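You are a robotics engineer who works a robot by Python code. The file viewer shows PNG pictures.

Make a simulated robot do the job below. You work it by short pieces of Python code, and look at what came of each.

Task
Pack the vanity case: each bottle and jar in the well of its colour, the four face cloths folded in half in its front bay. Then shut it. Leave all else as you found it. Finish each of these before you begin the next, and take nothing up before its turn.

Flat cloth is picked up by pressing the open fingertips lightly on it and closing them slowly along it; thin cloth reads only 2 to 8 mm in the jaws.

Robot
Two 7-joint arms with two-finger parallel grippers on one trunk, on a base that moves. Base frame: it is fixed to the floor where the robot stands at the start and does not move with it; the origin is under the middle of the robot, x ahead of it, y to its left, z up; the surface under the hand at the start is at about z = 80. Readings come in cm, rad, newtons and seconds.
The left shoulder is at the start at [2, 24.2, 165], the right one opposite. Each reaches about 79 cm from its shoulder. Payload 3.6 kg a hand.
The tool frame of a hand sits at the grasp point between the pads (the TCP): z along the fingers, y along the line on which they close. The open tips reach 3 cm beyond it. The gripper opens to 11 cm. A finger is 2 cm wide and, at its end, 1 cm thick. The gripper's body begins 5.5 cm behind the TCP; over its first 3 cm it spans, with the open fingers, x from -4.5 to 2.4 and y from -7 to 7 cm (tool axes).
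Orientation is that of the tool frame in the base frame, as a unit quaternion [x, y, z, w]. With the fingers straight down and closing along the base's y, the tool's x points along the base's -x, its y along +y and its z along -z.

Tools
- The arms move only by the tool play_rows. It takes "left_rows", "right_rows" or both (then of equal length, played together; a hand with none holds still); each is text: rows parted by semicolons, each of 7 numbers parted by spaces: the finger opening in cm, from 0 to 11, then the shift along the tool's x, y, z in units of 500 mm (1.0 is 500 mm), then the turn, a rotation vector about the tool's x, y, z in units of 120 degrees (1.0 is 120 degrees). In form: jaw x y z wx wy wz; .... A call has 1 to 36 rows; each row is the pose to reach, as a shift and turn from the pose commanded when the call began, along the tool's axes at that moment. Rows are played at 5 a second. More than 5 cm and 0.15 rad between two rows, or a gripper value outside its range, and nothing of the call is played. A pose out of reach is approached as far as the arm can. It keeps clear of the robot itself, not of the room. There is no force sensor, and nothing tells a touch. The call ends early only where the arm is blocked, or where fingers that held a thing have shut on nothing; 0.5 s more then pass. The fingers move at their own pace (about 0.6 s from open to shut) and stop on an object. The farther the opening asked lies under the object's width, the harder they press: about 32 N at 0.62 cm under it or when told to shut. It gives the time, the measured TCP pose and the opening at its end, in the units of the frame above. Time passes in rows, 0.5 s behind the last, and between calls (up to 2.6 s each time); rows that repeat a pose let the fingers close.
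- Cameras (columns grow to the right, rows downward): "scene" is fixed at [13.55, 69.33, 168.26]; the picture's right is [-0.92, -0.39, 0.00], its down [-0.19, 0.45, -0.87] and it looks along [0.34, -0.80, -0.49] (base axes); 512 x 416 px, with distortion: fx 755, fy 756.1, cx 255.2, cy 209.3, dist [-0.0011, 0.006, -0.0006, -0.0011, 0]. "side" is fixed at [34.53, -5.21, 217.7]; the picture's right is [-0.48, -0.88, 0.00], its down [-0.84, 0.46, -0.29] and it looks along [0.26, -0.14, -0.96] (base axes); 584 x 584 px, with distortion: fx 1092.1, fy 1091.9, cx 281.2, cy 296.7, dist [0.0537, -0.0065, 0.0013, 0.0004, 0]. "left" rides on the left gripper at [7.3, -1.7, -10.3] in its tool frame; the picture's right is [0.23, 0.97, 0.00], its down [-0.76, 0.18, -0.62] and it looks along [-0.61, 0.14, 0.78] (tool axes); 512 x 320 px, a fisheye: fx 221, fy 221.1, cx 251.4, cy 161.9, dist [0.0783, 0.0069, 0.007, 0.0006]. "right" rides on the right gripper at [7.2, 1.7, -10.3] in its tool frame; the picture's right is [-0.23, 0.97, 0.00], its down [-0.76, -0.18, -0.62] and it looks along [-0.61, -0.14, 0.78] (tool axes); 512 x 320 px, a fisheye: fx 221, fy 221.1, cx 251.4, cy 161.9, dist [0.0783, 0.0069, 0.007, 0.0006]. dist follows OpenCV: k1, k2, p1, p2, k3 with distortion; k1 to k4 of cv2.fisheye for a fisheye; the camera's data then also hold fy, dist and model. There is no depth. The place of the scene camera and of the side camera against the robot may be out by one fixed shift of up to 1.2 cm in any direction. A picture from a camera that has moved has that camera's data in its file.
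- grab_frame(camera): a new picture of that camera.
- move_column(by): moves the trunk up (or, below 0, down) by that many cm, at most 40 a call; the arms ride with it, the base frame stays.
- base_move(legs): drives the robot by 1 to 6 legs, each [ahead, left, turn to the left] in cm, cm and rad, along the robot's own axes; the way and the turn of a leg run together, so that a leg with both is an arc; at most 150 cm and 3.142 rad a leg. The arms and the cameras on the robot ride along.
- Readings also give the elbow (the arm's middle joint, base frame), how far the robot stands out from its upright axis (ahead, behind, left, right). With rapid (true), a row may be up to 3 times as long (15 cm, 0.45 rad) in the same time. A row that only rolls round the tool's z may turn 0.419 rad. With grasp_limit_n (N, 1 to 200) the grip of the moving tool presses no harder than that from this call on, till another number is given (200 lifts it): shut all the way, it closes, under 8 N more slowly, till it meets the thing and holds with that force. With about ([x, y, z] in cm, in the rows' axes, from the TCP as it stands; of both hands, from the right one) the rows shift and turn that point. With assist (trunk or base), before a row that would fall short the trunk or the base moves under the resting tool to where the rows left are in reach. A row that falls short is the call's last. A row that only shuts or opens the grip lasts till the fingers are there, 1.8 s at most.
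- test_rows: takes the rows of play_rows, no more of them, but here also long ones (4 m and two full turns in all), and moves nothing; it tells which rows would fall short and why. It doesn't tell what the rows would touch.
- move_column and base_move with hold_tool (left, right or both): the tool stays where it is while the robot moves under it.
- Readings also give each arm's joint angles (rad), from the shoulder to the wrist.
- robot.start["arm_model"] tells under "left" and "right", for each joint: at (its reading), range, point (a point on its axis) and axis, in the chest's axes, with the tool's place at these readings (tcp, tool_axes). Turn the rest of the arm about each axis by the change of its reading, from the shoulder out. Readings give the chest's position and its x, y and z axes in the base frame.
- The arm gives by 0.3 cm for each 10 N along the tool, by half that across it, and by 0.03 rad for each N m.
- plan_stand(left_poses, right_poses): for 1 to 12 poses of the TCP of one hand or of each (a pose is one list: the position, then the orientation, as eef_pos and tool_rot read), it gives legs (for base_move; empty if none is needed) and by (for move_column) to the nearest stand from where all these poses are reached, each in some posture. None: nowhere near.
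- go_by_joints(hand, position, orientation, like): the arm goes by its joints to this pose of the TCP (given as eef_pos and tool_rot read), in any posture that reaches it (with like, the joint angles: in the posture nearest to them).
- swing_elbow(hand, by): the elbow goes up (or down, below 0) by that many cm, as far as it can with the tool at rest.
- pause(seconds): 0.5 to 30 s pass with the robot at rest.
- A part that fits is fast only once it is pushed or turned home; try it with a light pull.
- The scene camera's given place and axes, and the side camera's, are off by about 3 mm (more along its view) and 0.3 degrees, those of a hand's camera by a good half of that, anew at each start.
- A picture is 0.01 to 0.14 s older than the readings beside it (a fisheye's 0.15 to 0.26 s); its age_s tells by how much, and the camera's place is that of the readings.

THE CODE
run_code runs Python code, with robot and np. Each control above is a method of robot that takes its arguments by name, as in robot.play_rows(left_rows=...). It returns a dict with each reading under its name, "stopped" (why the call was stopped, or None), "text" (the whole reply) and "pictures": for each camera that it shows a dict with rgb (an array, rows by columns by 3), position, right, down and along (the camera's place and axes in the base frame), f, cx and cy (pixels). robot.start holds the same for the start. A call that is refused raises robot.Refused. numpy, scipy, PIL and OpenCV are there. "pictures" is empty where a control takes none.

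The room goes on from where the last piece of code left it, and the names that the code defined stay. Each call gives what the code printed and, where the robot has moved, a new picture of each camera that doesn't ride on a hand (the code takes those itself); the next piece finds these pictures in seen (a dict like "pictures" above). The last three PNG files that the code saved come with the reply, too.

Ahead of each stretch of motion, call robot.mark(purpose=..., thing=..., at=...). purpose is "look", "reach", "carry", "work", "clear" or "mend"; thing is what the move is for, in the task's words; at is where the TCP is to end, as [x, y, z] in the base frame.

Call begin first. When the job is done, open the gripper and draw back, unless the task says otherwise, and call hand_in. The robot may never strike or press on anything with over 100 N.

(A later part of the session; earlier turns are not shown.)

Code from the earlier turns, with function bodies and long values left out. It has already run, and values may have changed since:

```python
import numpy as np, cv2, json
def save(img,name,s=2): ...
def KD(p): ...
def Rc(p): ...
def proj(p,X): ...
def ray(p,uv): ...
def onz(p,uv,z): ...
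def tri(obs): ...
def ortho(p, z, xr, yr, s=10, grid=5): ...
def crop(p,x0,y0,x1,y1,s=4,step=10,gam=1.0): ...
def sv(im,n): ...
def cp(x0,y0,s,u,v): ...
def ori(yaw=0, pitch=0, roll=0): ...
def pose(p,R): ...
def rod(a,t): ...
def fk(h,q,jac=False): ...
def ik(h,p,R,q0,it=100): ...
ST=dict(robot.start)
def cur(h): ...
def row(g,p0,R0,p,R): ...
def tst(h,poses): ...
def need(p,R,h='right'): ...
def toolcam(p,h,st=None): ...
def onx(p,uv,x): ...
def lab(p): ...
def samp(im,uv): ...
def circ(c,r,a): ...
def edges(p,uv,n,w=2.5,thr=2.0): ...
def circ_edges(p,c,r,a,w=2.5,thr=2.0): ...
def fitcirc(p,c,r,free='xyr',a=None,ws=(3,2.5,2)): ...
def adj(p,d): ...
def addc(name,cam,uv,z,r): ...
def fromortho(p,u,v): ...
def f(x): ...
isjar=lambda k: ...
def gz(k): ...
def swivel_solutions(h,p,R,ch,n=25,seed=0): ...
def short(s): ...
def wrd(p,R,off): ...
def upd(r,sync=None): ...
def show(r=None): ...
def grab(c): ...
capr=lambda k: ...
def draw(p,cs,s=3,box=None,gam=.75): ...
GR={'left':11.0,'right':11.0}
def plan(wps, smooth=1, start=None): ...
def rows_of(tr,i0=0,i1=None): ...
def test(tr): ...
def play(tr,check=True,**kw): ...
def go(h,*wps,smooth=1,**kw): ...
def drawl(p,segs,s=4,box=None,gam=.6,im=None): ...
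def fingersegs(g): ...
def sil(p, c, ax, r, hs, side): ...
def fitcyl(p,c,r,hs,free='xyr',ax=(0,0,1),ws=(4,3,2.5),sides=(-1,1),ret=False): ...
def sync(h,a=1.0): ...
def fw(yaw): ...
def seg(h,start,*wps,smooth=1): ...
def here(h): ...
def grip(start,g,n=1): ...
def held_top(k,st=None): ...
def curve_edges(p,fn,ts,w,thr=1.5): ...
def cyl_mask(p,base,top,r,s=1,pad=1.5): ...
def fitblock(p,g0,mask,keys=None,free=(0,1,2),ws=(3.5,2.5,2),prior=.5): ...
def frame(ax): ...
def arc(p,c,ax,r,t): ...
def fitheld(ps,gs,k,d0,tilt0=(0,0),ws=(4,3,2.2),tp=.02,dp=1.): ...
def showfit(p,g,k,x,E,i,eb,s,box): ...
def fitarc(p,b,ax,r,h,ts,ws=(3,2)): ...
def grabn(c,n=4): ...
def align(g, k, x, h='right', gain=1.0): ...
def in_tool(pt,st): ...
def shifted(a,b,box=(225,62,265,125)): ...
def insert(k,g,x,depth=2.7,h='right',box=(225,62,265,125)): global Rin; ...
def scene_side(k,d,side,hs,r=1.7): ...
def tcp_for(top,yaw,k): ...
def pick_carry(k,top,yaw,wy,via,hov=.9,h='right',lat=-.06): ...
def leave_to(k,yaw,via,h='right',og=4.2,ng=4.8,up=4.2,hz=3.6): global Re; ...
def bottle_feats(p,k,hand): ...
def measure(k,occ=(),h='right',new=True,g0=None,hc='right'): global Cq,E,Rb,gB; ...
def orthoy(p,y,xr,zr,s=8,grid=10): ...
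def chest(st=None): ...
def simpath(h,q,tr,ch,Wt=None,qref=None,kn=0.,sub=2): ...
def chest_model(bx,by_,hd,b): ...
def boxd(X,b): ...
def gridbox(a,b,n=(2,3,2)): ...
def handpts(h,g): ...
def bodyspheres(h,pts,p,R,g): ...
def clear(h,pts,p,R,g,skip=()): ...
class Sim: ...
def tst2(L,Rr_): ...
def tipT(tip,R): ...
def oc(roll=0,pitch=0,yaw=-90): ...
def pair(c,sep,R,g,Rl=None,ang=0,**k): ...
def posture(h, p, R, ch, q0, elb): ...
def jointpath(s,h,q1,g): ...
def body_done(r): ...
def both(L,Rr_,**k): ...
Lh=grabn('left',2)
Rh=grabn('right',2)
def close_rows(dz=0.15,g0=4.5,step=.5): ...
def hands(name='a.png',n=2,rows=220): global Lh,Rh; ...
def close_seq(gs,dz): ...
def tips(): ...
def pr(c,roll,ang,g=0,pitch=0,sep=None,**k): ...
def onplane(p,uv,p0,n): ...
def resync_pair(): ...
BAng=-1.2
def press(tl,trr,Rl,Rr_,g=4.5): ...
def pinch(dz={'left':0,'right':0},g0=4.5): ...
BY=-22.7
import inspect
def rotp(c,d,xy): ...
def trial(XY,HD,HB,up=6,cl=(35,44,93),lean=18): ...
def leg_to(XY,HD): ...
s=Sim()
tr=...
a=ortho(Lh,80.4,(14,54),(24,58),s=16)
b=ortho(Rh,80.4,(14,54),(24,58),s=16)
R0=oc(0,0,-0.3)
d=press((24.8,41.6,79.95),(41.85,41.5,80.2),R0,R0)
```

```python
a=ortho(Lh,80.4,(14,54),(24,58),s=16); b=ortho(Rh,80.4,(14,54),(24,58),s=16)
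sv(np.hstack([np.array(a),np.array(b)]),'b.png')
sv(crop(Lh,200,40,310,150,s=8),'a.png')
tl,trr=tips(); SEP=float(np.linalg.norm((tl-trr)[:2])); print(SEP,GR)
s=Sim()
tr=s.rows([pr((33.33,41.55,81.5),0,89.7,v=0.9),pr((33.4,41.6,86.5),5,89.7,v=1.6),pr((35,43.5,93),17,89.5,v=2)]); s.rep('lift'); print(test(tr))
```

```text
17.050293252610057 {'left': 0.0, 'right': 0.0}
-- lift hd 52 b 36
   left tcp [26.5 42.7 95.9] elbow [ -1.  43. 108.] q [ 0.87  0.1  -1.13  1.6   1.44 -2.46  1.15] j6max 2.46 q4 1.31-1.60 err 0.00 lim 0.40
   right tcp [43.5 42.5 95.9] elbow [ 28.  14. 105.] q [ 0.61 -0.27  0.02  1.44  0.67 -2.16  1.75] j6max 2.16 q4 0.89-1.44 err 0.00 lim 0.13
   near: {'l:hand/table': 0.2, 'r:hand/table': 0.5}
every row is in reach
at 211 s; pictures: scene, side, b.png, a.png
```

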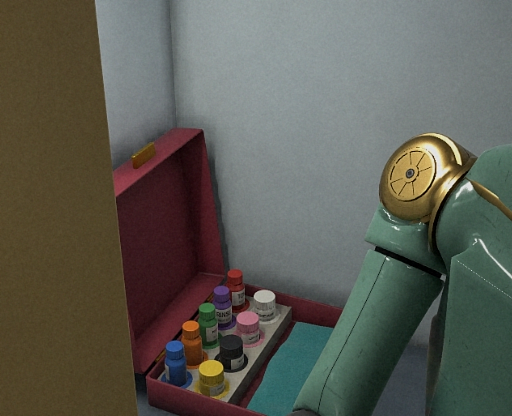

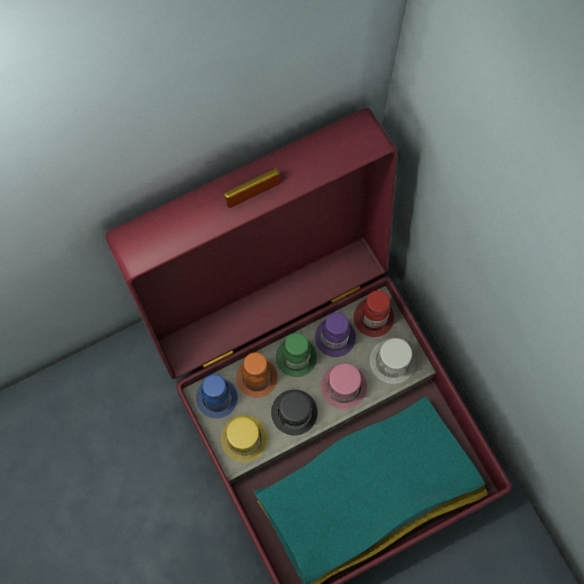

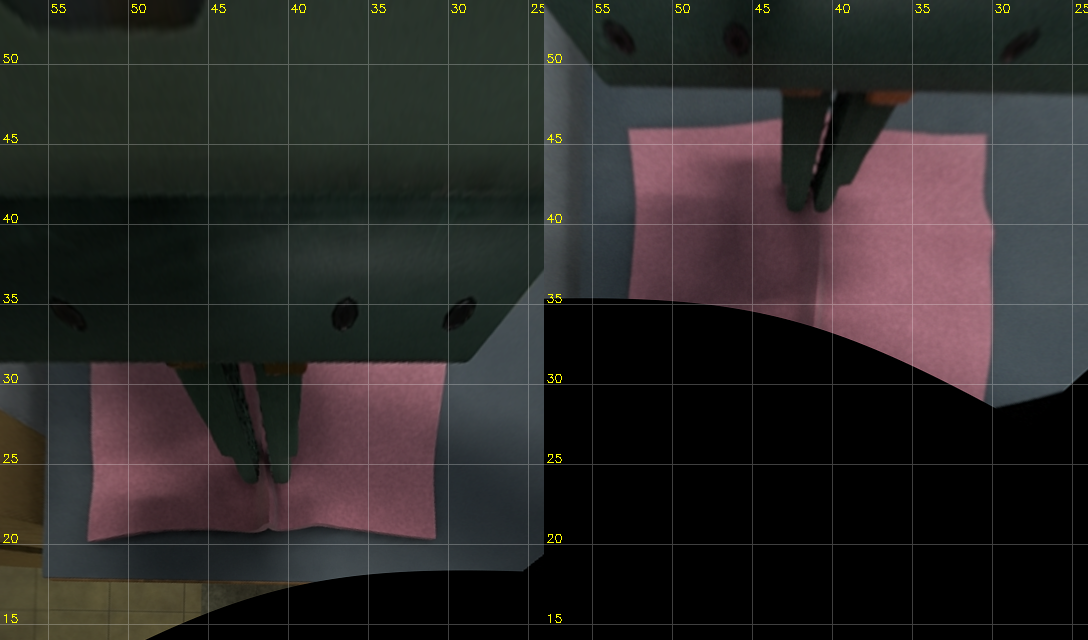

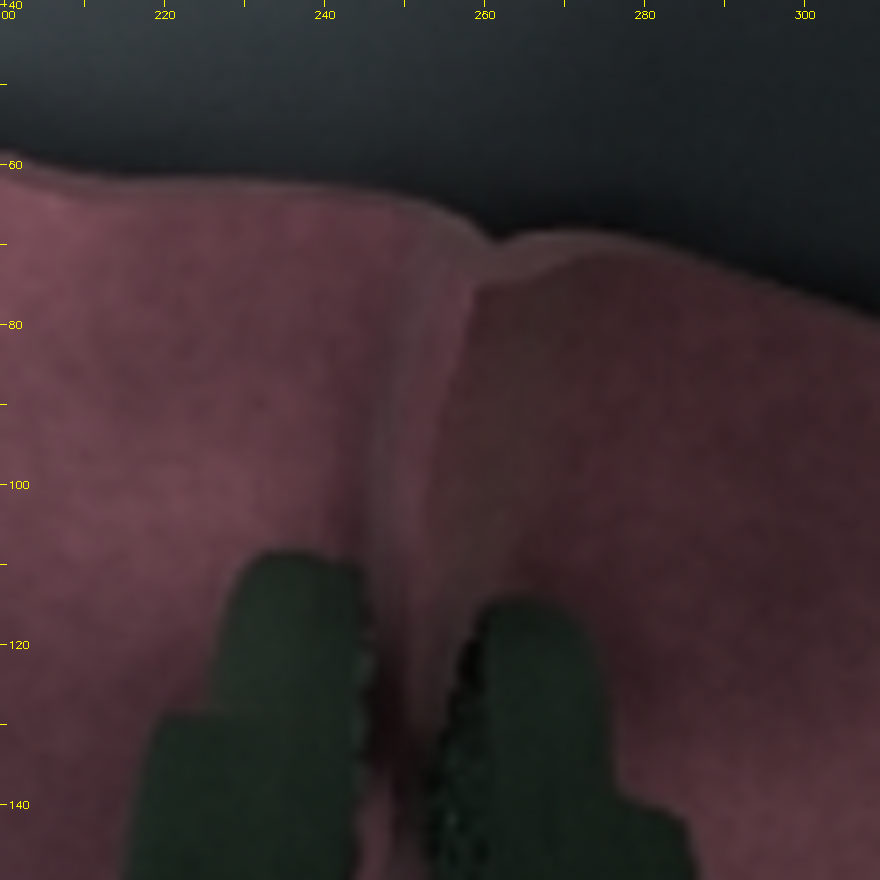

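```python
robot.mark(purpose='carry',thing='pink face cloth, hanging folded in half, to the front bay',at=[48.0,-22.7,101.7])
r=play(tr)
if min(ST['left_finger_gap'],ST['right_finger_gap'])>0.25:
    r=robot.move_column(by=6.5); body_done(r)
hands(rows=320); print(tips())
```

```text
left rows 10 at [26.48 42.72 95.88] err [0.01 0.02 0.01] rot [-0.09 -0.14 -0.1 ] gap 0.42 elbow [-1.41, 43.41, 108.29] t 213.6
right rows 10 at [43.46 42.65 95.85] err [-0.06  0.1  -0.02] rot [-0.2  -0.03 -0.08] gap 0.42 elbow [29.09, 13.6, 104.72] t 213.6
body: hd 52.5 b 29.0 chest [  2.29   7.56 136.28] xy [1.25, 6.27, 0.914] L [26.45, 42.71, 102.26] [-1.21, 46.11, 119.3] 0.42 R [43.47, 42.67, 102.24] [29.52, 13.12, 111.78] 0.42 None []
[array([26.47, 43.58, 99.39]), array([43.47, 43.54, 99.37])]
at 216 s; pictures: scene, side, a.png
```

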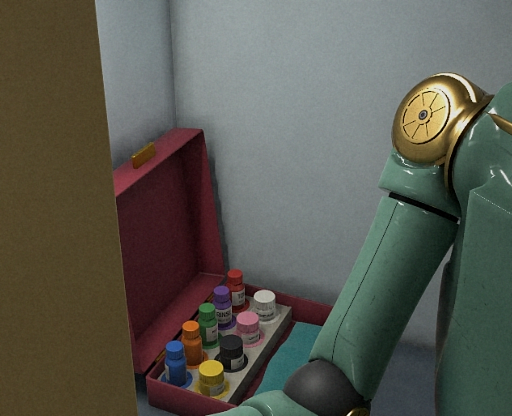

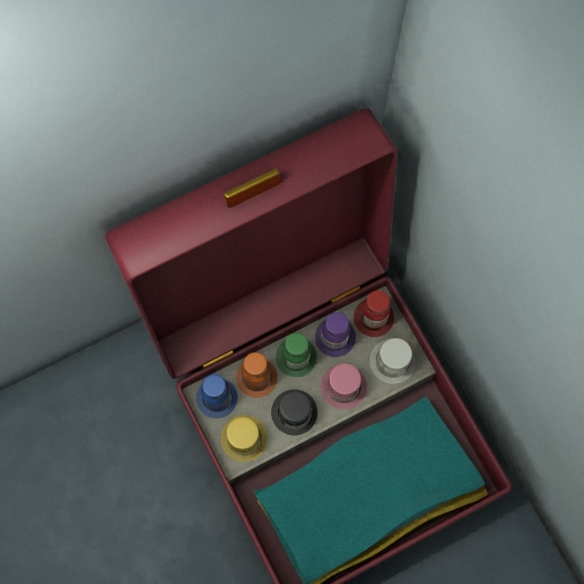

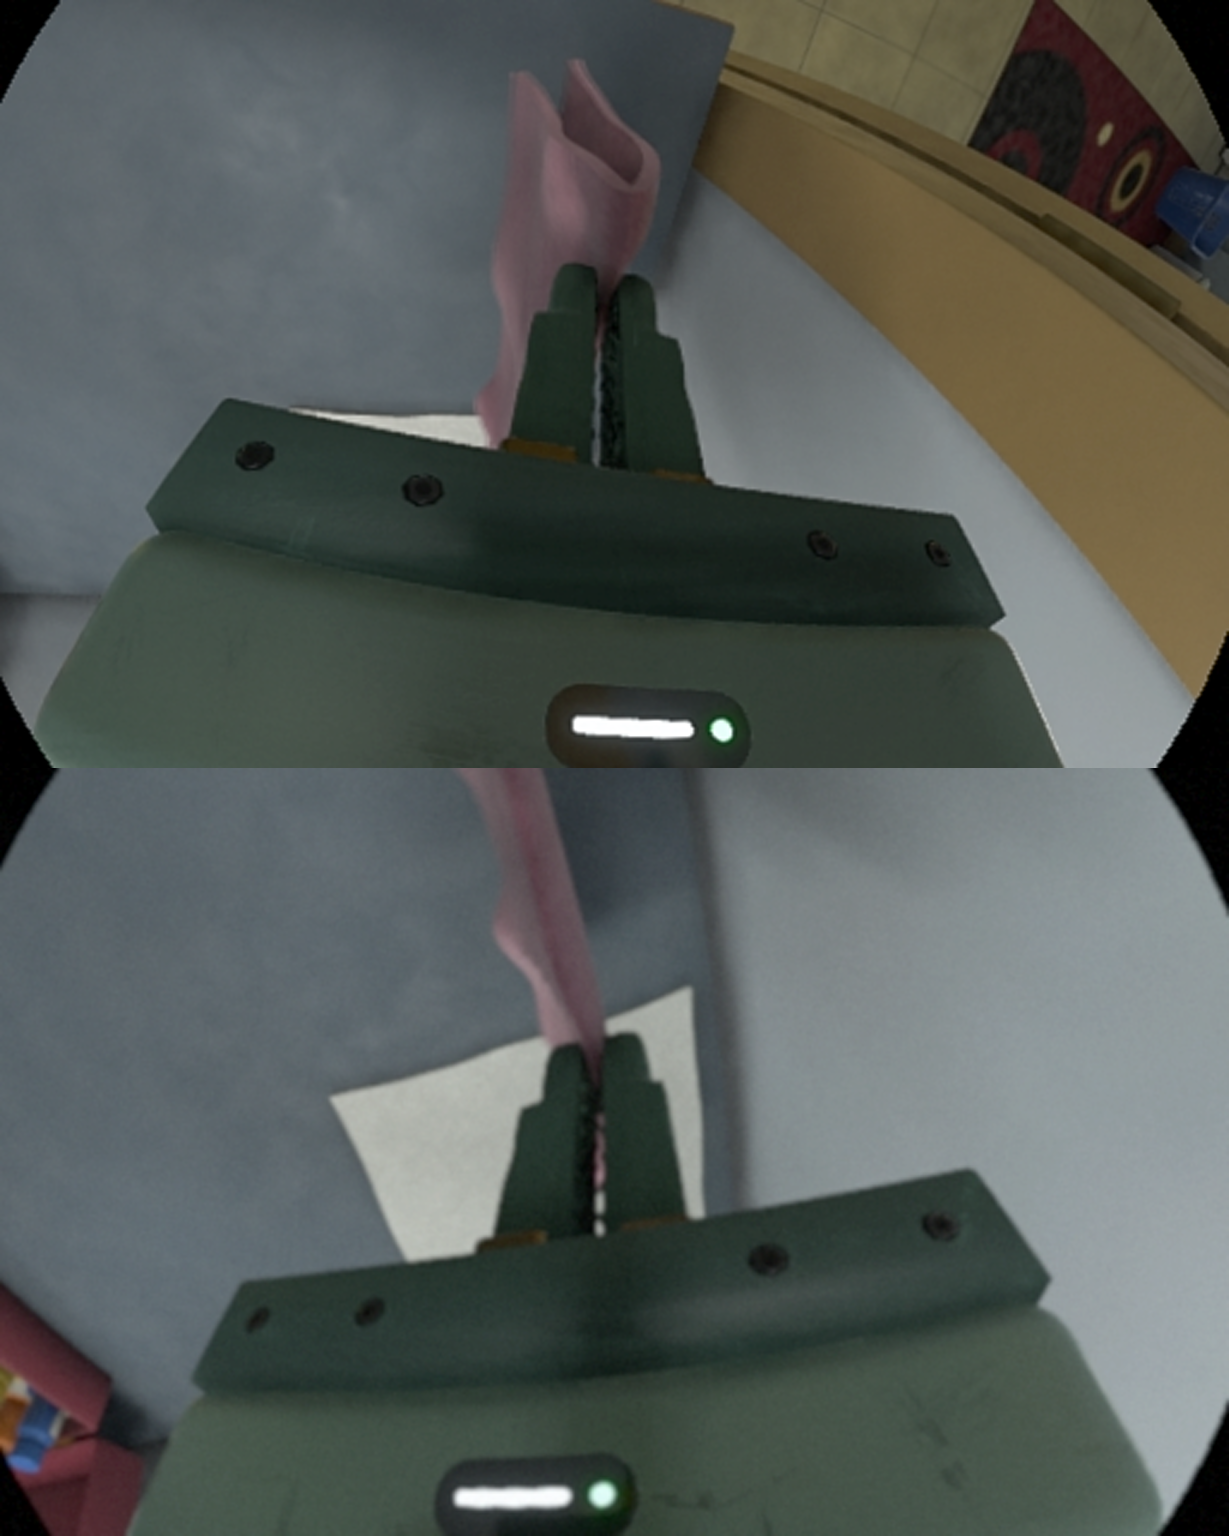

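```python
s=Sim(); print(ST['left_joint angles'],ST['right_joint angles'])
s.body(b=26.8); s.body(hd=-28); s.rep('piv',5)
s.rows([pr((47.5,BY+0.5,100.2),17,BAng+2,v=2),pr((48.7,BY,97.5),17,BAng,v=1.6),pr((48.7,BY,96.0),17,BAng,v=1.5)]); s.rep('over')
s.rows([pr((48.7,BY,93.8),16,BAng,v=1.5),pr((44.8,BY,90),12,BAng,v=1.7),pr((38.75,BY,84.9),14,BAng,v=1.0)]); s.rep('lay')
```

```text
[1.03, 0.157, -1.36, 1.559, 1.492, -2.196, 1.126] [0.613, -0.187, -0.075, 1.375, 0.749, -2.114, 1.806]
-- piv hd -28 b 27
   left tcp [ 41.3 -12.2 104.5] elbow [ 40.  16. 122.] q [ 1.03  0.15 -1.36  1.55  1.5  -2.2   1.12] j6max 2.20 q4 1.55-1.56 err 0.00 lim 0.56
   right tcp [ 44.1 -29.  104.4] elbow [ 13. -20. 114.] q [ 0.62 -0.19 -0.07  1.36  0.75 -2.11  1.81] j6max 2.12 q4 1.36-1.38 err 0.00 lim 0.21
   near: {'r:wrist/rwall': 4.9}
-- over hd -28 b 27
   left tcp [ 48.  -14.2  98.9] elbow [ 39.  14. 121.] q [ 1.    0.1  -1.34  1.19  1.22 -1.78  0.52] j6max 2.16 q4 1.19-1.52 err 0.00 lim 0.51
   right tcp [ 47.6 -31.2  98.9] elbow [ 14. -23. 116.] q [ 0.73 -0.13 -0.15  0.99  0.59 -1.69  1.81] j6max 2.08 q4 0.99-1.33 err 0.00 lim 0.22
   near: {}
-- lay hd -28 b 27
   left tcp [ 38.2 -14.2  87.8] elbow [ 33.  13. 116.] q [ 0.8  -0.01 -1.47  1.07  1.01 -1.57  0.58] j6max 1.75 q4 1.07-1.17 err 0.00 lim 0.39
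   right tcp [ 37.8 -31.2  87.8] elbow [  6. -22. 110.] q [ 0.41 -0.02 -0.18  1.15  0.58 -1.54  1.72] j6max 1.66 q4 0.90-1.15 err 0.00 lim 0.28
   near: {'r:hand/cfront': 1.3, 'l:hand/cfront': 1.5}
at 216 s; pictures: none, as the robot has not moved
```

```python
r=robot.move_column(by=2.2); body_done(r)
r=robot.base_move(legs=[[0,0,float(np.radians(-28-52.5))]]); body_done(r)
resync_pair() if False else None
tl,trr=tips(); print(tl,trr,np.linalg.norm(tl-trr))
s=Sim()
tr=s.rows([pr((47.3,BY+0.4,100.0),17,BAng+2,v=1.8),pr((48.5,BY,97.8),17,BAng,v=1.5),pr((48.5,BY,96.2),17,BAng,v=1.2),pr((48.5,BY,96.2),17,BAng,n=1)]); s.rep('over')
r=play(tr)
hands(); print(tips())
```

```text
body: hd 52.5 b 26.8 chest [  2.11   7.33 138.59] xy [1.25, 6.28, 0.914] L [26.47, 42.71, 104.48] [-0.5, 47.6, 125.3] 0.42 R [43.51, 42.71, 104.51] [29.5, 13.12, 114.31] 0.42 None []
body: hd -26.8 b 26.7 chest [  2.42   5.94 138.56] xy [1.6, 6.25, -0.465] L [41.73, -11.39, 104.5] [41.5, 16.01, 125.3] 0.42 R [44.86, -28.15, 104.57] [13.09, -20.01, 114.31] 0.42 None []
[ 42.6  -11.24 101.63] [ 45.72 -28.   101.7 ] 17.047839098322665
-- over hd -27 b 27
   left tcp [ 47.8 -14.2  99.1] elbow [ 40.  14. 123.] q [ 1.1   0.09 -1.51  1.17  1.31 -1.68  0.54] j6max 2.00 q4 1.17-1.52 err 0.00 lim 0.49
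   right tcp [ 47.4 -31.2  99.1] elbow [ 14. -23. 116.] q [ 0.7  -0.12 -0.13  1.05  0.6  -1.73  1.83] j6max 2.08 q4 1.05-1.34 err 0.00 lim 0.22
   near: {}
left rows 9 at [ 47.8  -14.24  99.12] err [-0.   -0.08  0.05] rot [0.08 0.17 0.15] gap 0.42 elbow [39.52, 14.0, 123.29] t 224.5
right rows 9 at [ 47.43 -31.26  99.07] err [-0.01 -0.06  0.  ] rot [-0.    0.25  0.13] gap 0.42 elbow [14.3, -22.59, 115.79] t 224.5
[array([ 48.68, -14.18,  96.2 ]), array([ 48.32, -31.22,  96.2 ])]
at 224 s; pictures: scene, side, a.png
```

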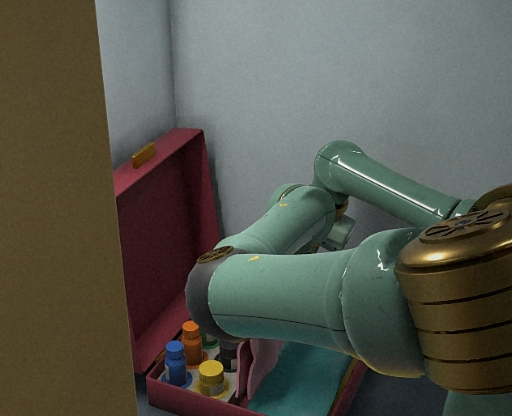

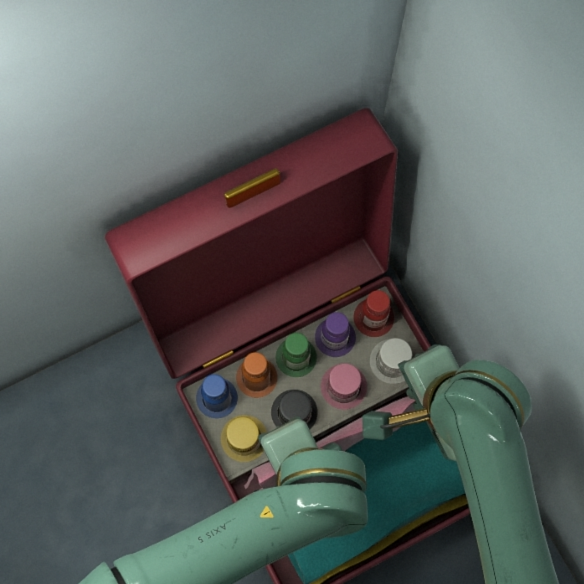

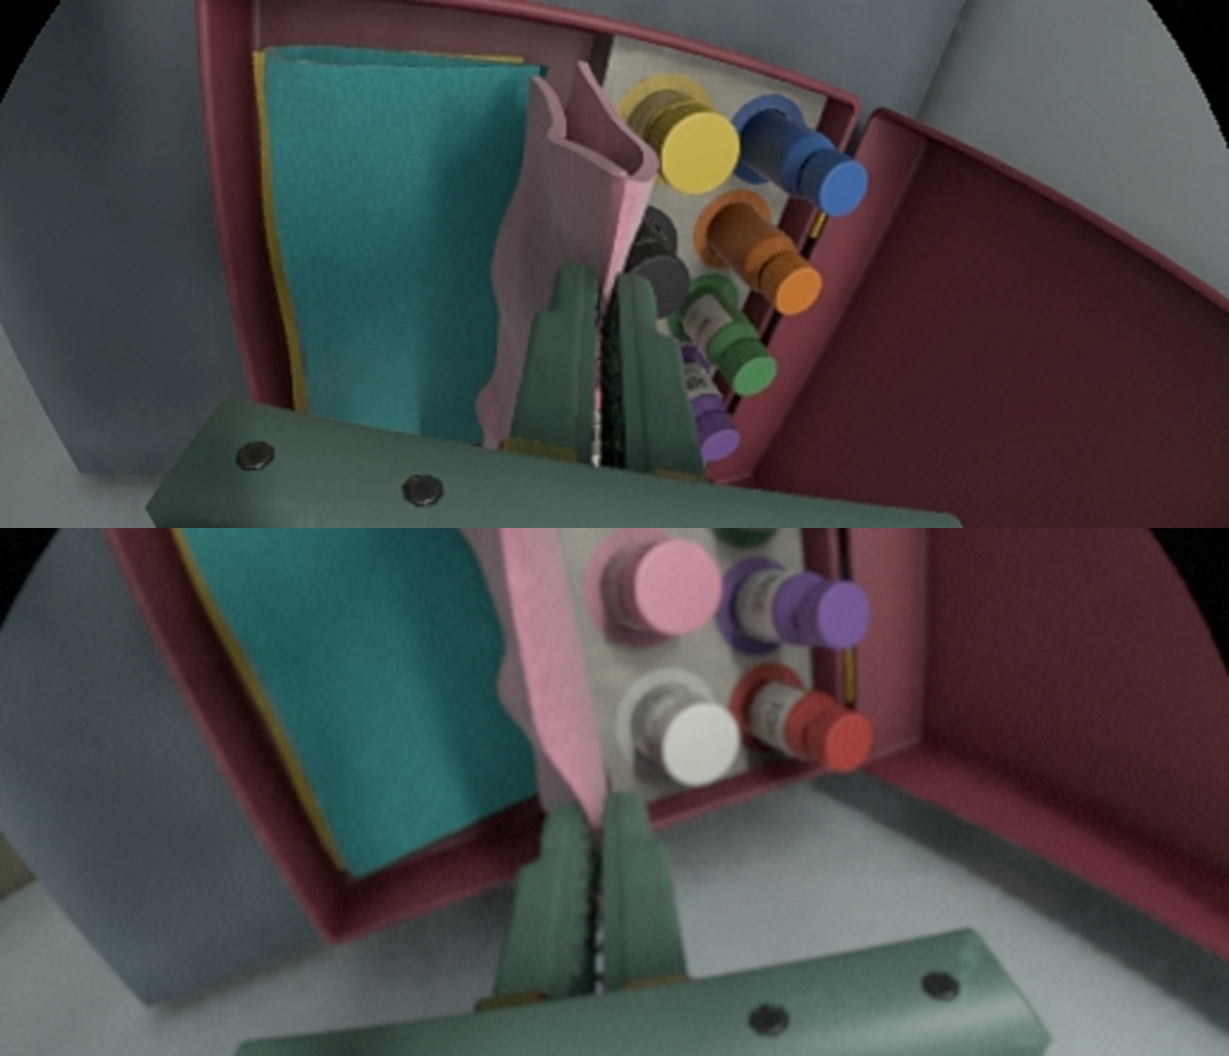

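```python
for uv in [(583,62),(535,78)]: print(onz(Lh,(uv[0]/2.4,uv[1]/2.4),85.0))
print('teal corner',onz(Lh,(545/2.4,66/2.4),82.2),'block',onz(Lh,(611/2.4,37/2.4),83.8), onz(Lh,(270/2.4,52/2.4),82.6))
dz=1.5
s=Sim()
wp=[pr((48.4,BY,92.3+dz),16,BAng,v=1.4),pr((44.6,BY,88.4+dz),13,BAng,v=1.7),pr((41.3,BY,85.1+dz),13,BAng,v=1.5),pr((38.75,BY,83.3+dz),14.5,BAng,v=1.0),pr((38.75,BY,83.3+dz),14.5,BAng,n=1)]
tr=s.rows(wp); s.rep('lay')
hx=onz(Lh,(583/2.4,62/2.4),85.0)[0]
if hx<50.9:
    robot.mark(purpose='carry',thing='pink face cloth, laid folded in the front bay',at=[38.0,-22.7,87.7])
    r=play(tr); hands()
```

```text
[50.1  -8.93 85.  ]
[48.18 -9.91 85.  ]
teal corner [49.12 -9.65 82.2 ] block [51.47 -7.7  83.8 ] [36.87 -9.95 82.6 ]
-- lay hd -27 b 27
   left tcp [ 38.2 -14.2  87.7] elbow [ 34.  12. 118.] q [ 0.88 -0.04 -1.63  1.04  1.1  -1.49  0.61] j6max 1.66 q4 1.04-1.15 err 0.00 lim 0.36
   right tcp [ 37.8 -31.2  87.7] elbow [  6. -22. 110.] q [ 0.39 -0.01 -0.15  1.18  0.57 -1.54  1.71] j6max 1.70 q4 0.96-1.18 err 0.00 lim 0.28
   near: {'r:hand/cfront': 1.2, 'l:hand/cfront': 1.4}
left rows 14 at [ 38.17 -14.21  87.74] err [-0.01 -0.05  0.04] rot [-0.03  0.2   0.13] gap 0.42 elbow [33.7, 12.5, 117.49] t 227.4
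right rows 14 at [ 37.78 -31.27  87.73] err [-0.04 -0.06  0.03] rot [-0.12  0.29  0.21] gap 0.42 elbow [5.91, -22.1, 110.1] t 227.4
at 227 s; pictures: scene, side, a.png
```

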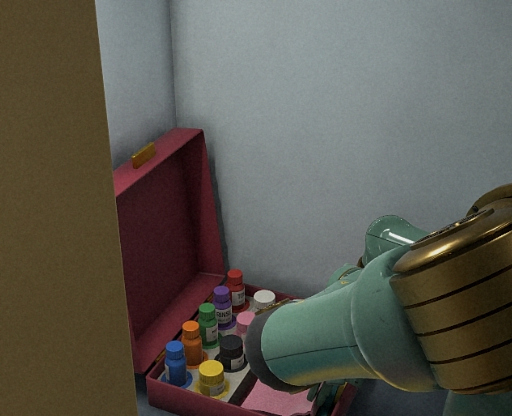

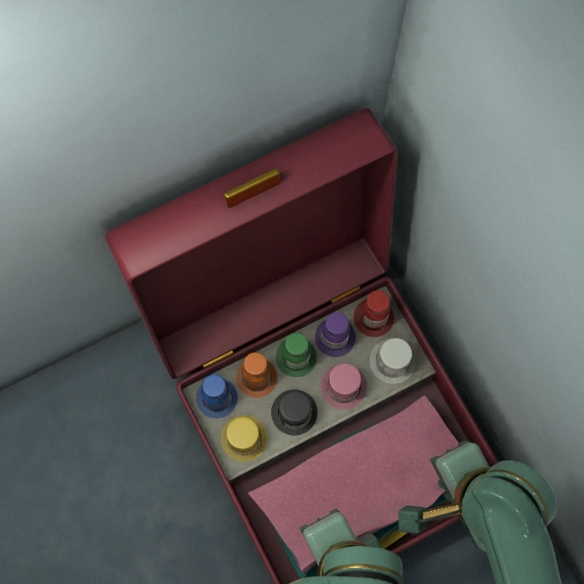

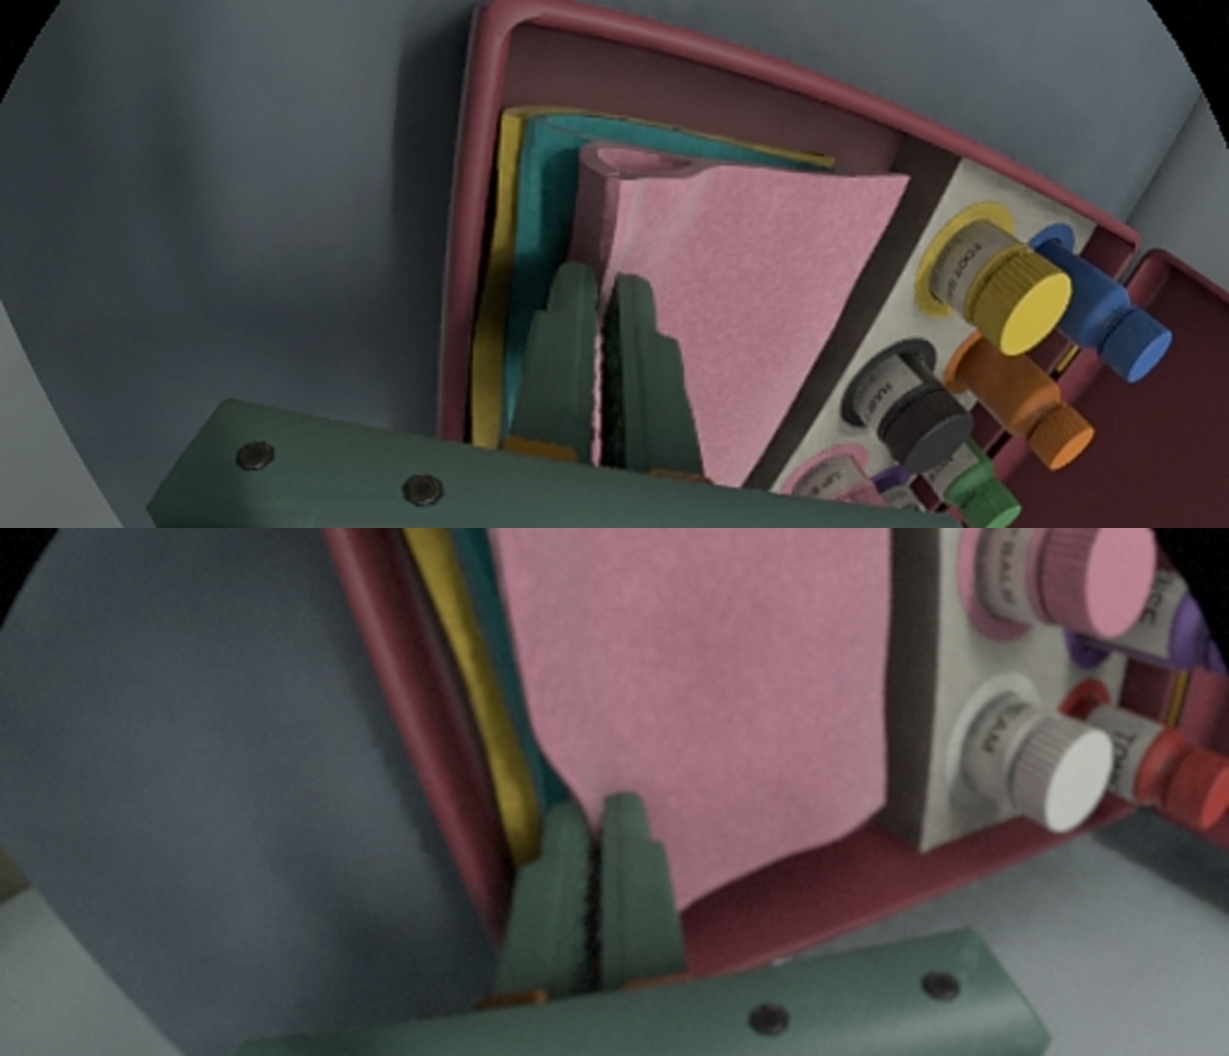

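```python
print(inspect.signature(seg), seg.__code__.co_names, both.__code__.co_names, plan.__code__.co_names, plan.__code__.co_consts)
x0,z0=38.75,84.8
REL=[pr((x0+0.6,BY,z0),12,-1.6,g=1.9,n=2),pr((x0+0.6,BY,z0+0.1),12,-1.6,g=1.9,n=1),pr((x0+0.2,BY,z0+4),12,-1.6,g=2,v=1.6)]
def Lw(p,yaw,g,roll=0,pitch=0,**k):
    R=oc(roll,pitch,yaw); return dict(left=(tipT(np.array(p,float),R),R,g),**k)
def Rw(p,yaw,g,roll=0,pitch=0,**k):
    R=oc(roll,pitch,yaw); return dict(right=(tipT(np.array(p,float),R),R,g),**k)
for HD,B in ((None,None),(3,35.5)):
    print('=======',HD,B)
    s=Sim(); s.rows(REL+[pr((39,BY+2,98),12,0,g=3.5,v=3)],smooth=0); s.rep('rel')
    if HD is not None: s.body(hd=HD); s.body(b=B); s.rep('piv',4)
    s.rows([Lw((52,36,88),-12,4.5,v=4),Lw((53.7,41.1,80),-3.5,4.5,v=2)]); s.rep('reach',5)
    s.rows([Lw((53,41.1,81),-3.5,0,v=2),Lw((27,41.5,81),0,0,v=3)]); s.rep('pull',5)
    s.body(hd=52,b=35.5,hold=('left',)); s.rep('piv2',5)
```

```text
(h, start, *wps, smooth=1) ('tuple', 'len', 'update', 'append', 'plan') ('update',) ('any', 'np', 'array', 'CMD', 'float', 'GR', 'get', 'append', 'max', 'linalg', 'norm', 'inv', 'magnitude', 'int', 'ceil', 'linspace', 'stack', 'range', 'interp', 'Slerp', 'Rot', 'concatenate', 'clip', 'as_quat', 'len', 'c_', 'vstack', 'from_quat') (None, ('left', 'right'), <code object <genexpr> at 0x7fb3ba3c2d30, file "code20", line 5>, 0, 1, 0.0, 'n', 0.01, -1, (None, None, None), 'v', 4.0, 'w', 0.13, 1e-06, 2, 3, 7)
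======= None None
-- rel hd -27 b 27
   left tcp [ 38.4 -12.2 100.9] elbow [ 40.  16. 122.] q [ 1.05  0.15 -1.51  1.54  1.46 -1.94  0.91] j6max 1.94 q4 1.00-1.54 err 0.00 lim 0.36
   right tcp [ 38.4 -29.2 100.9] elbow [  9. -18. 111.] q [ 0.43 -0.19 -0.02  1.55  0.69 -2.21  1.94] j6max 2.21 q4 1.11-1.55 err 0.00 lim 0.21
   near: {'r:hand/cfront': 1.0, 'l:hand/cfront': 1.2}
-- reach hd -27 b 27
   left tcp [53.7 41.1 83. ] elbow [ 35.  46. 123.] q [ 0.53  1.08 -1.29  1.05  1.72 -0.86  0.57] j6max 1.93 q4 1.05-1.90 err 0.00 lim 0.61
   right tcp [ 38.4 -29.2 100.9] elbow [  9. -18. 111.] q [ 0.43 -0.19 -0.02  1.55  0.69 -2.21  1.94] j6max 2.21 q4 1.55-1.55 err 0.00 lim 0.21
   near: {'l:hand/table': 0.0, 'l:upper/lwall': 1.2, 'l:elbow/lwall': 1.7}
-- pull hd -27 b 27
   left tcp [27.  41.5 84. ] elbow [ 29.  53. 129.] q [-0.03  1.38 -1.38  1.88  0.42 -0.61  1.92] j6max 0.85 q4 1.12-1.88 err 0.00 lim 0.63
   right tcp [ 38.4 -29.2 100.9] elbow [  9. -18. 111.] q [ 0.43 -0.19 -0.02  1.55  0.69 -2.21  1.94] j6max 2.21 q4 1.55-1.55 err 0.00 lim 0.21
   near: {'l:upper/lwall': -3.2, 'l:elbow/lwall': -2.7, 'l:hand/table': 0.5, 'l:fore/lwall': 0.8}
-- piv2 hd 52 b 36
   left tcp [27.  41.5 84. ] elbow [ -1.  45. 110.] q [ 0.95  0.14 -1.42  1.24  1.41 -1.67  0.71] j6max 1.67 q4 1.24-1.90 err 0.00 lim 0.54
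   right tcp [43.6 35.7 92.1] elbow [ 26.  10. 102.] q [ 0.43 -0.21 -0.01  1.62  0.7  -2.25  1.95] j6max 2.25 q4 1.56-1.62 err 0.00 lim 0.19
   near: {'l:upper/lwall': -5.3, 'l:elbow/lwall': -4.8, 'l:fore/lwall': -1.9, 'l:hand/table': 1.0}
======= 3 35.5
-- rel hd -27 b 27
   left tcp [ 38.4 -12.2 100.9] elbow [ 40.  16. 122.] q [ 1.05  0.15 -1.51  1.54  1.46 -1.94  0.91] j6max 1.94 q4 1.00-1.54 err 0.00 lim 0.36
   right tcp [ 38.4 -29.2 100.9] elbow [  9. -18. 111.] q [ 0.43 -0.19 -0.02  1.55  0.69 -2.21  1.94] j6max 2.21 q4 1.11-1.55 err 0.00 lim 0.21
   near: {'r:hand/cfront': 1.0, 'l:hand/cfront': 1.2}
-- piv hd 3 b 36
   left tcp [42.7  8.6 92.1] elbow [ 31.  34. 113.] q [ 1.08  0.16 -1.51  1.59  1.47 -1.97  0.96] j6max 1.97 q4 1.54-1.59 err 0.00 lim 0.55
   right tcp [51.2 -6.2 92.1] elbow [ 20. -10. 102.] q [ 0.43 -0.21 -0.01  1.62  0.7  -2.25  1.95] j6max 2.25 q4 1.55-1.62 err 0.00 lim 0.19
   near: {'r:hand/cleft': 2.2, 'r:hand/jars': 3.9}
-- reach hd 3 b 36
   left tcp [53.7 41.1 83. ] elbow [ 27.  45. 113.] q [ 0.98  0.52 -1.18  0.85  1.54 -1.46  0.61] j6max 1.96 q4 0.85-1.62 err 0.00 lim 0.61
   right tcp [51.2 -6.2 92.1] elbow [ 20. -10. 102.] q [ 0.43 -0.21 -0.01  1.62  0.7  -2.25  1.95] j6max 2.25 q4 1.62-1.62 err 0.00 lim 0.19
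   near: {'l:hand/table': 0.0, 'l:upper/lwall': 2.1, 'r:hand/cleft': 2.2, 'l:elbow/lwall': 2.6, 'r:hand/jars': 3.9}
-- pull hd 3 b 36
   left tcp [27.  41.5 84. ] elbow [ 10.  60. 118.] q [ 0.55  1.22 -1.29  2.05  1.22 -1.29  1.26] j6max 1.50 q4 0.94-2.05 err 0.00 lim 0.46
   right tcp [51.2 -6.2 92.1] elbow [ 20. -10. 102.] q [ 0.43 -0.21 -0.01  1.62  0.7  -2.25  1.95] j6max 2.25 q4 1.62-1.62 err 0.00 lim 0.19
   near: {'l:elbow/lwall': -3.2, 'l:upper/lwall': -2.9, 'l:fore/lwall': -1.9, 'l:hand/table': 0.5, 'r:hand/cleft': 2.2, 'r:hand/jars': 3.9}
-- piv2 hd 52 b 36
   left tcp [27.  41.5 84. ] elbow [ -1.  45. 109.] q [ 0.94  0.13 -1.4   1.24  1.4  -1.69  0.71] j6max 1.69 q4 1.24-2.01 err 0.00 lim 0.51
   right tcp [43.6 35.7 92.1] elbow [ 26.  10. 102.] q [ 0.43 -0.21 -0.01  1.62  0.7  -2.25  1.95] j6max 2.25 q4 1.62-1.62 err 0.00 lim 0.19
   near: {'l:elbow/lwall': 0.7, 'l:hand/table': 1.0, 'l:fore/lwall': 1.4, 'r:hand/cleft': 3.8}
at 227 s; pictures: none, as the robot has not moved
```

```python
def mrg(a,b,**k): d=dict(a); d.update(b); d.update(k); return d
def handgap(s):
    pts={}
    for h in ('left','right'):
        p,R=s.t[h][0],s.t[h][1]
        loc=np.array([[x,y,z] for x in (-4.5,2.4) for y in (-7,0,7) for z in (-5.5,-8.5)]+[[x,y,z] for x in (5,10) for y in (-4,4) for z in (-8.5,-13)]+[[5*np.cos(a),5*np.sin(a),z] for a in np.arange(0,6.28,.5) for z in (-12,-16,-20,-24)]+[[0,0,3]])
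        pts[h]=p+R.apply(loc)
    return np.linalg.norm(pts['left'][:,None]-pts['right'][None],axis=2).min()
for HD,B in ((4,35.5),(8,36.5)):
    print('=======',HD,B)
    s=Sim(); s.rows(REL+[pr((39,BY+1,99.5),12,0,g=3.5,v=3)],smooth=0); s.rep('rel')
    s.body(hd=HD); s.body(b=B); s.rep('piv',4)
    s.rows([mrg(Lw((50.5,28,86),-76,4.5),Rw((48,-11,92),-65,4.5,roll=10),v=4),Lw((52.3,32,80),-80,4.5,v=2)]); s.rep('reach',5); print(handgap(s))
    s.rows([Lw((39.5,7.5,80),-61,4.5,v=2)]); s.rep('slide',5); print(handgap(s))
    s.rows([Lw((39.5,9,83),-61,4.5,v=2),pr((45.8,17.8,85),0,16,g=4.5,v=3.5),pr((45.8,17.8,80),0,16,g=4.5,v=2)]); s.rep('pick',5); print(handgap(s))
    s.rows([pr((45.8,17.8,86),5,16,v=2),pr((46.5,15,92),17,24,v=2)]); s.rep('lift')
    s.body(b=27); s.body(hd=-27); s.rep('piv',5); 
    s.rows([pr((48.5,BY,98),17,BAng,v=2),pr((48.5,BY,95),17,BAng,v=2)]); s.rep('over')
```

```text
======= 4 35.5
-- rel hd -27 b 27
   left tcp [ 38.4 -13.2 102.4] elbow [ 40.  15. 123.] q [ 1.08  0.12 -1.49  1.52  1.5  -1.97  0.92] j6max 1.97 q4 1.01-1.52 err 0.00 lim 0.36
   right tcp [ 38.4 -30.2 102.4] elbow [ 10. -18. 112.] q [ 0.46 -0.2   0.02  1.57  0.72 -2.28  1.95] j6max 2.28 q4 1.11-1.57 err 0.00 lim 0.20
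   near: {'r:hand/cfront': 1.0, 'l:hand/cfront': 1.3}
-- piv hd 4 b 36
   left tcp [43.2  8.5 93.6] elbow [ 31.  34. 114.] q [ 1.11  0.13 -1.5   1.58  1.51 -2.    0.98] j6max 2.00 q4 1.52-1.58 err 0.00 lim 0.52
   right tcp [51.9 -6.2 93.6] elbow [ 21. -10. 102.] q [ 0.46 -0.22  0.02  1.64  0.72 -2.32  1.95] j6max 2.32 q4 1.57-1.64 err 0.00 lim 0.18
   near: {'r:hand/cleft': 3.7}
-- reach hd 4 b 36
   left tcp [52.3 32.  83. ] elbow [ 27.  43. 112.] q [ 0.98  0.42 -1.26  1.01  1.49 -1.51 -0.45] j6max 1.97 q4 1.01-1.59 err 0.00 lim 0.58
   right tcp [ 47.5 -11.2  95. ] elbow [ 19.  -8. 102.] q [ 0.37 -0.29  0.18  1.87  0.76 -2.56  2.  ] j6max 2.56 q4 1.66-1.87 err 0.00 lim 0.11
   near: {'l:hand/table': 0.0, 'r:hand/cleft': 3.8, 'r:hand/jars': 4.1}
28.81914361103229
-- slide hd 4 b 36
   left tcp [39.5  7.5 83. ] elbow [ 27.  33. 108.] q [ 0.87  0.11 -1.45  1.36  1.35 -1.73  0.65] j6max 1.73 q4 1.05-1.37 err 0.00 lim 0.51
   right tcp [ 47.5 -11.2  95. ] elbow [ 19.  -8. 102.] q [ 0.37 -0.29  0.18  1.87  0.76 -2.56  2.  ] j6max 2.56 q4 1.87-1.87 err 0.00 lim 0.11
   near: {'l:hand/table': 0.0, 'r:hand/jars': 5.0}
5.6186901924547605
-- pick hd 4 b 36
   left tcp [43.5 26.  83. ] elbow [ 24.  46. 110.] q [ 0.86  0.54 -1.32  1.49  1.41 -1.61  0.06] j6max 1.82 q4 1.40-1.63 err 0.00 lim 0.53
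   right tcp [48.1  9.6 83. ] elbow [ 23.  -5. 105.] q [ 0.57 -0.36 -0.28  0.97  0.44 -1.89  2.39] j6max 2.56 q4 0.97-1.87 err 0.55 lim 0.00
   near: {'l:hand/table': 0.0, 'r:hand/table': 0.0, 'r:hand/cleft': 3.3, 'l:upper/lwall': 3.4, 'l:elbow/lwall': 3.9, 'r:hand/jars': 4.7}
3.3592819043686886
-- lift hd 4 b 36
   left tcp [42.2 22.4 94.9] elbow [ 26.  47. 114.] q [ 1.02  0.57 -1.39  1.96  1.4  -2.01  0.76] j6max 2.01 q4 1.53-1.96 err 0.00 lim 0.55
   right tcp [49.2  6.9 94.9] elbow [ 19.  -5. 103.] q [ 0.4  -0.34 -0.28  1.62  0.53 -2.16  2.26] j6max 2.16 q4 1.03-1.62 err 0.02 lim 0.00
   near: {'l:hand/table': 0.9, 'r:hand/table': 0.9, 'l:upper/lwall': 2.3}
-- piv hd -27 b 27
   left tcp [ 44.6  -0.9 103.4] elbow [ 42.  29. 122.] q [ 1.    0.56 -1.39  1.91  1.39 -1.97  0.71] j6max 2.00 q4 1.91-1.96 err 0.00 lim 0.56
   right tcp [ 42.6 -17.8 103.4] elbow [ 10. -13. 112.] q [ 0.41 -0.33 -0.27  1.56  0.54 -2.13  2.25] j6max 2.16 q4 1.56-1.61 err 0.00 lim 0.06
   near: {'l:upper/lwall': 3.5, 'l:elbow/lwall': 4.0}
-- over hd -27 b 27
   left tcp [ 47.8 -14.2  97.9] elbow [ 39.  14. 121.] q [ 1.02  0.08 -1.39  1.15  1.22 -1.72  0.5 ] j6max 1.97 q4 1.15-1.87 err 0.00 lim 0.48
   right tcp [ 47.4 -31.2  97.9] elbow [ 14. -24. 116.] q [ 0.71 -0.07 -0.22  1.01  0.65 -1.68  1.85] j6max 2.11 q4 1.01-1.54 err 0.00 lim 0.09
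   near: {}
======= 8 36.5
-- rel hd -27 b 27
   left tcp [ 38.4 -13.2 102.4] elbow [ 40.  15. 123.] q [ 1.08  0.12 -1.49  1.52  1.5  -1.97  0.92] j6max 1.97 q4 1.01-1.52 err 0.00 lim 0.36
   right tcp [ 38.4 -30.2 102.4] elbow [ 10. -18. 112.] q [ 0.46 -0.2   0.02  1.57  0.72 -2.28  1.95] j6max 2.28 q4 1.11-1.57 err 0.00 lim 0.20
   near: {'r:hand/cfront': 1.0, 'l:hand/cfront': 1.3}
-- piv hd 8 b 36
   left tcp [43.  11.4 92.6] elbow [ 29.  36. 113.] q [ 1.11  0.14 -1.5   1.59  1.51 -2.01  0.99] j6max 2.01 q4 1.52-1.59 err 0.00 lim 0.52
   right tcp [52.7 -2.6 92.6] elbow [ 22.  -8. 101.] q [ 0.46 -0.22  0.02  1.65  0.72 -2.33  1.96] j6max 2.33 q4 1.57-1.65 err 0.00 lim 0.18
   near: {}
-- reach hd 8 b 36
   left tcp [52.3 32.  83. ] elbow [ 27.  42. 111.] q [ 1.02  0.33 -1.26  0.94  1.49 -1.54 -0.49] j6max 1.97 q4 0.94-1.58 err 0.00 lim 0.58
   right tcp [ 47.5 -11.2  95. ] elbow [ 20.  -6. 101.] q [ 0.37 -0.32  0.28  1.96  0.78 -2.65  2.  ] j6max 2.65 q4 1.68-1.96 err 0.00 lim 0.08
   near: {'l:hand/table': 0.0, 'r:hand/cleft': 3.4, 'r:hand/jars': 4.5}
28.81914361103229
-- slide hd 8 b 36
   left tcp [39.5  7.5 83. ] elbow [ 26.  32. 107.] q [ 0.89  0.04 -1.46  1.32  1.37 -1.76  0.62] j6max 1.76 q4 0.98-1.33 err 0.00 lim 0.44
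   right tcp [ 47.5 -11.2  95. ] elbow [ 20.  -6. 101.] q [ 0.37 -0.32  0.28  1.96  0.78 -2.65  2.  ] j6max 2.65 q4 1.96-1.96 err 0.00 lim 0.08
   near: {'l:hand/table': 0.0, 'r:hand/jars': 5.0}
5.6186901924547605
-- pick hd 8 b 36
   left tcp [43.5 26.  83. ] elbow [ 23.  45. 109.] q [ 0.9   0.46 -1.32  1.45  1.43 -1.66  0.04] j6max 1.85 q4 1.36-1.59 err 0.00 lim 0.46
   right tcp [48.1  9.6 83. ] elbow [ 23.  -4. 103.] q [ 0.51 -0.34 -0.21  1.13  0.45 -2.    2.42] j6max 2.65 q4 1.13-1.96 err 0.48 lim 0.00
   near: {'l:hand/table': 0.0, 'r:hand/table': 0.0, 'r:hand/cleft': 3.3, 'l:upper/lwall': 4.0, 'l:elbow/lwall': 4.5, 'r:hand/jars': 4.7}
3.3592819043686886
-- lift hd 8 b 36
   left tcp [42.2 22.4 94.9] elbow [ 25.  46. 113.] q [ 1.06  0.49 -1.39  1.92  1.43 -2.03  0.73] j6max 2.03 q4 1.49-1.92 err 0.00 lim 0.59
   right tcp [49.2  6.9 94.9] elbow [ 19.  -4. 101.] q [ 0.38 -0.35 -0.21  1.72  0.54 -2.24  2.27] j6max 2.24 q4 1.18-1.72 err 0.00 lim 0.00
   near: {'l:hand/table': 0.9, 'r:hand/table': 0.9}
-- piv hd -27 b 27
   left tcp [ 44.   -3.9 104.4] elbow [ 43.  26. 123.] q [ 1.03  0.48 -1.39  1.86  1.42 -1.99  0.67] j6max 2.02 q4 1.86-1.91 err 0.00 lim 0.60
   right tcp [ 40.8 -20.6 104.4] elbow [  9. -13. 111.] q [ 0.38 -0.33 -0.2   1.65  0.55 -2.21  2.27] j6max 2.24 q4 1.65-1.72 err 0.00 lim 0.06
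   near: {'l:upper/lwall': 3.9, 'l:elbow/lwall': 4.4}
-- over hd -27 b 27
   left tcp [ 47.8 -14.2  97.9] elbow [ 39.  14. 121.] q [ 1.02  0.08 -1.39  1.15  1.22 -1.72  0.5 ] j6max 1.98 q4 1.15-1.82 err 0.00 lim 0.48
   right tcp [ 47.4 -31.2  97.9] elbow [ 14. -24. 115.] q [ 0.71 -0.08 -0.21  1.01  0.65 -1.68  1.85] j6max 2.19 q4 1.01-1.62 err 0.00 lim 0.09
   near: {}
at 227 s; pictures: none, as the robot has not moved
```

```python
s=Sim(); tr=s.rows(REL+[pr((39,BY+0.5,99.5),13,-1,g=4.5,v=3)],smooth=0); s.rep('rel')
robot.mark(purpose='clear',thing='pink face cloth',at=[38.3,-22.2,102.4])
r=play(tr); hands()
s=Sim(); s.body(hd=7,xy=np.array([1.5,9.5])); s.body(b=35.5); s.rep('piv',5)
s.rows([mrg(Lw((50.5,28,86),-76,4.5),Rw((52,-9,92.5),-62,4.5,roll=12),v=4),Lw((52.3,32,80),-80,4.5,v=2)]); s.rep('reach',5); print(handgap(s))
s.rows([Lw((40,8,80),-61,4.5,v=2)]); s.rep('slide',5); print(handgap(s))
s.rows([Lw((40,9.5,83),-61,4.5,v=2),pr((46.3,18.3,85),2,16,g=4.5,v=3.5),pr((46.3,18.3,80),0,16,g=4.5,v=2)]); s.rep('pick',5); print(handgap(s))
```

```text
-- rel hd -27 b 27
   left tcp [ 38.5 -13.7 102.4] elbow [ 40.  15. 123.] q [ 1.08  0.11 -1.5   1.51  1.48 -1.97  0.9 ] j6max 1.97 q4 1.01-1.51 err 0.00 lim 0.36
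   right tcp [ 38.2 -30.7 102.4] elbow [ 10. -18. 111.] q [ 0.45 -0.19  0.02  1.58  0.72 -2.26  1.95] j6max 2.26 q4 1.11-1.58 err 0.00 lim 0.21
   near: {'r:hand/cfront': 1.0, 'l:hand/cfront': 1.3}
left rows 10 at [ 38.45 -13.68 102.51] err [-0.02 -0.02  0.09] rot [-0.21  0.02 -0.  ] gap 4.52 elbow [39.81, 14.81, 122.99] t 229.9
right rows 10 at [ 38.1  -30.8  102.42] err [-0.08 -0.09 -0.  ] rot [ 0.2   0.25 -0.04] gap 4.52 elbow [9.4, -18.4, 111.4] t 229.9
-- piv hd 7 b 36
   left tcp [43.5 13.4 93.6] elbow [ 30.  38. 114.] q [ 1.12  0.12 -1.51  1.56  1.5  -1.99  0.96] j6max 1.99 q4 1.51-1.56 err 0.00 lim 0.51
   right tcp [52.7 -0.9 93.6] elbow [ 22.  -6. 102.] q [ 0.45 -0.2   0.02  1.65  0.73 -2.3   1.96] j6max 2.30 q4 1.58-1.65 err 0.00 lim 0.20
   near: {}
-- reach hd 7 b 36
   left tcp [52.3 32.  83. ] elbow [ 27.  43. 112.] q [ 1.01  0.28 -1.3   0.92  1.48 -1.51 -0.44] j6max 1.95 q4 0.92-1.55 err 0.00 lim 0.57
   right tcp [51.4 -9.3 95.4] elbow [ 22.  -7. 102.] q [ 0.44 -0.19  0.24  1.79  0.84 -2.52  1.95] j6max 2.52 q4 1.67-1.79 err 0.00 lim 0.20
   near: {'l:hand/table': 0.0, 'r:hand/cleft': 4.5, 'r:hand/jars': 4.6}
26.727977211010863
-- slide hd 7 b 36
   left tcp [40.  8. 83.] elbow [ 26.  33. 108.] q [ 0.89 -0.04 -1.47  1.2   1.34 -1.7   0.59] j6max 1.70 q4 0.95-1.22 err 0.00 lim 0.36
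   right tcp [51.4 -9.3 95.4] elbow [ 22.  -7. 102.] q [ 0.44 -0.19  0.24  1.79  0.84 -2.52  1.95] j6max 2.52 q4 1.79-1.79 err 0.00 lim 0.21
   near: {'l:hand/table': 0.0, 'r:hand/jars': 4.9}
6.265785110644804
-- pick hd 7 b 36
   left tcp [44.  26.5 83. ] elbow [ 24.  46. 110.] q [ 0.91  0.4  -1.37  1.39  1.41 -1.62  0.06] j6max 1.80 q4 1.24-1.56 err 0.00 lim 0.38
   right tcp [48.6 10.1 83. ] elbow [ 22.  -2. 104.] q [ 0.5  -0.32 -0.17  1.12  0.43 -1.97  2.35] j6max 2.52 q4 1.12-1.79 err 0.00 lim 0.03
   near: {'l:hand/table': 0.0, 'r:hand/table': 0.0, 'l:upper/lwall': 2.6, 'l:elbow/lwall': 3.1, 'r:hand/cleft': 3.9, 'r:hand/jars': 4.8}
3.3592819043686886
at 230 s; pictures: scene, side, a.png
```

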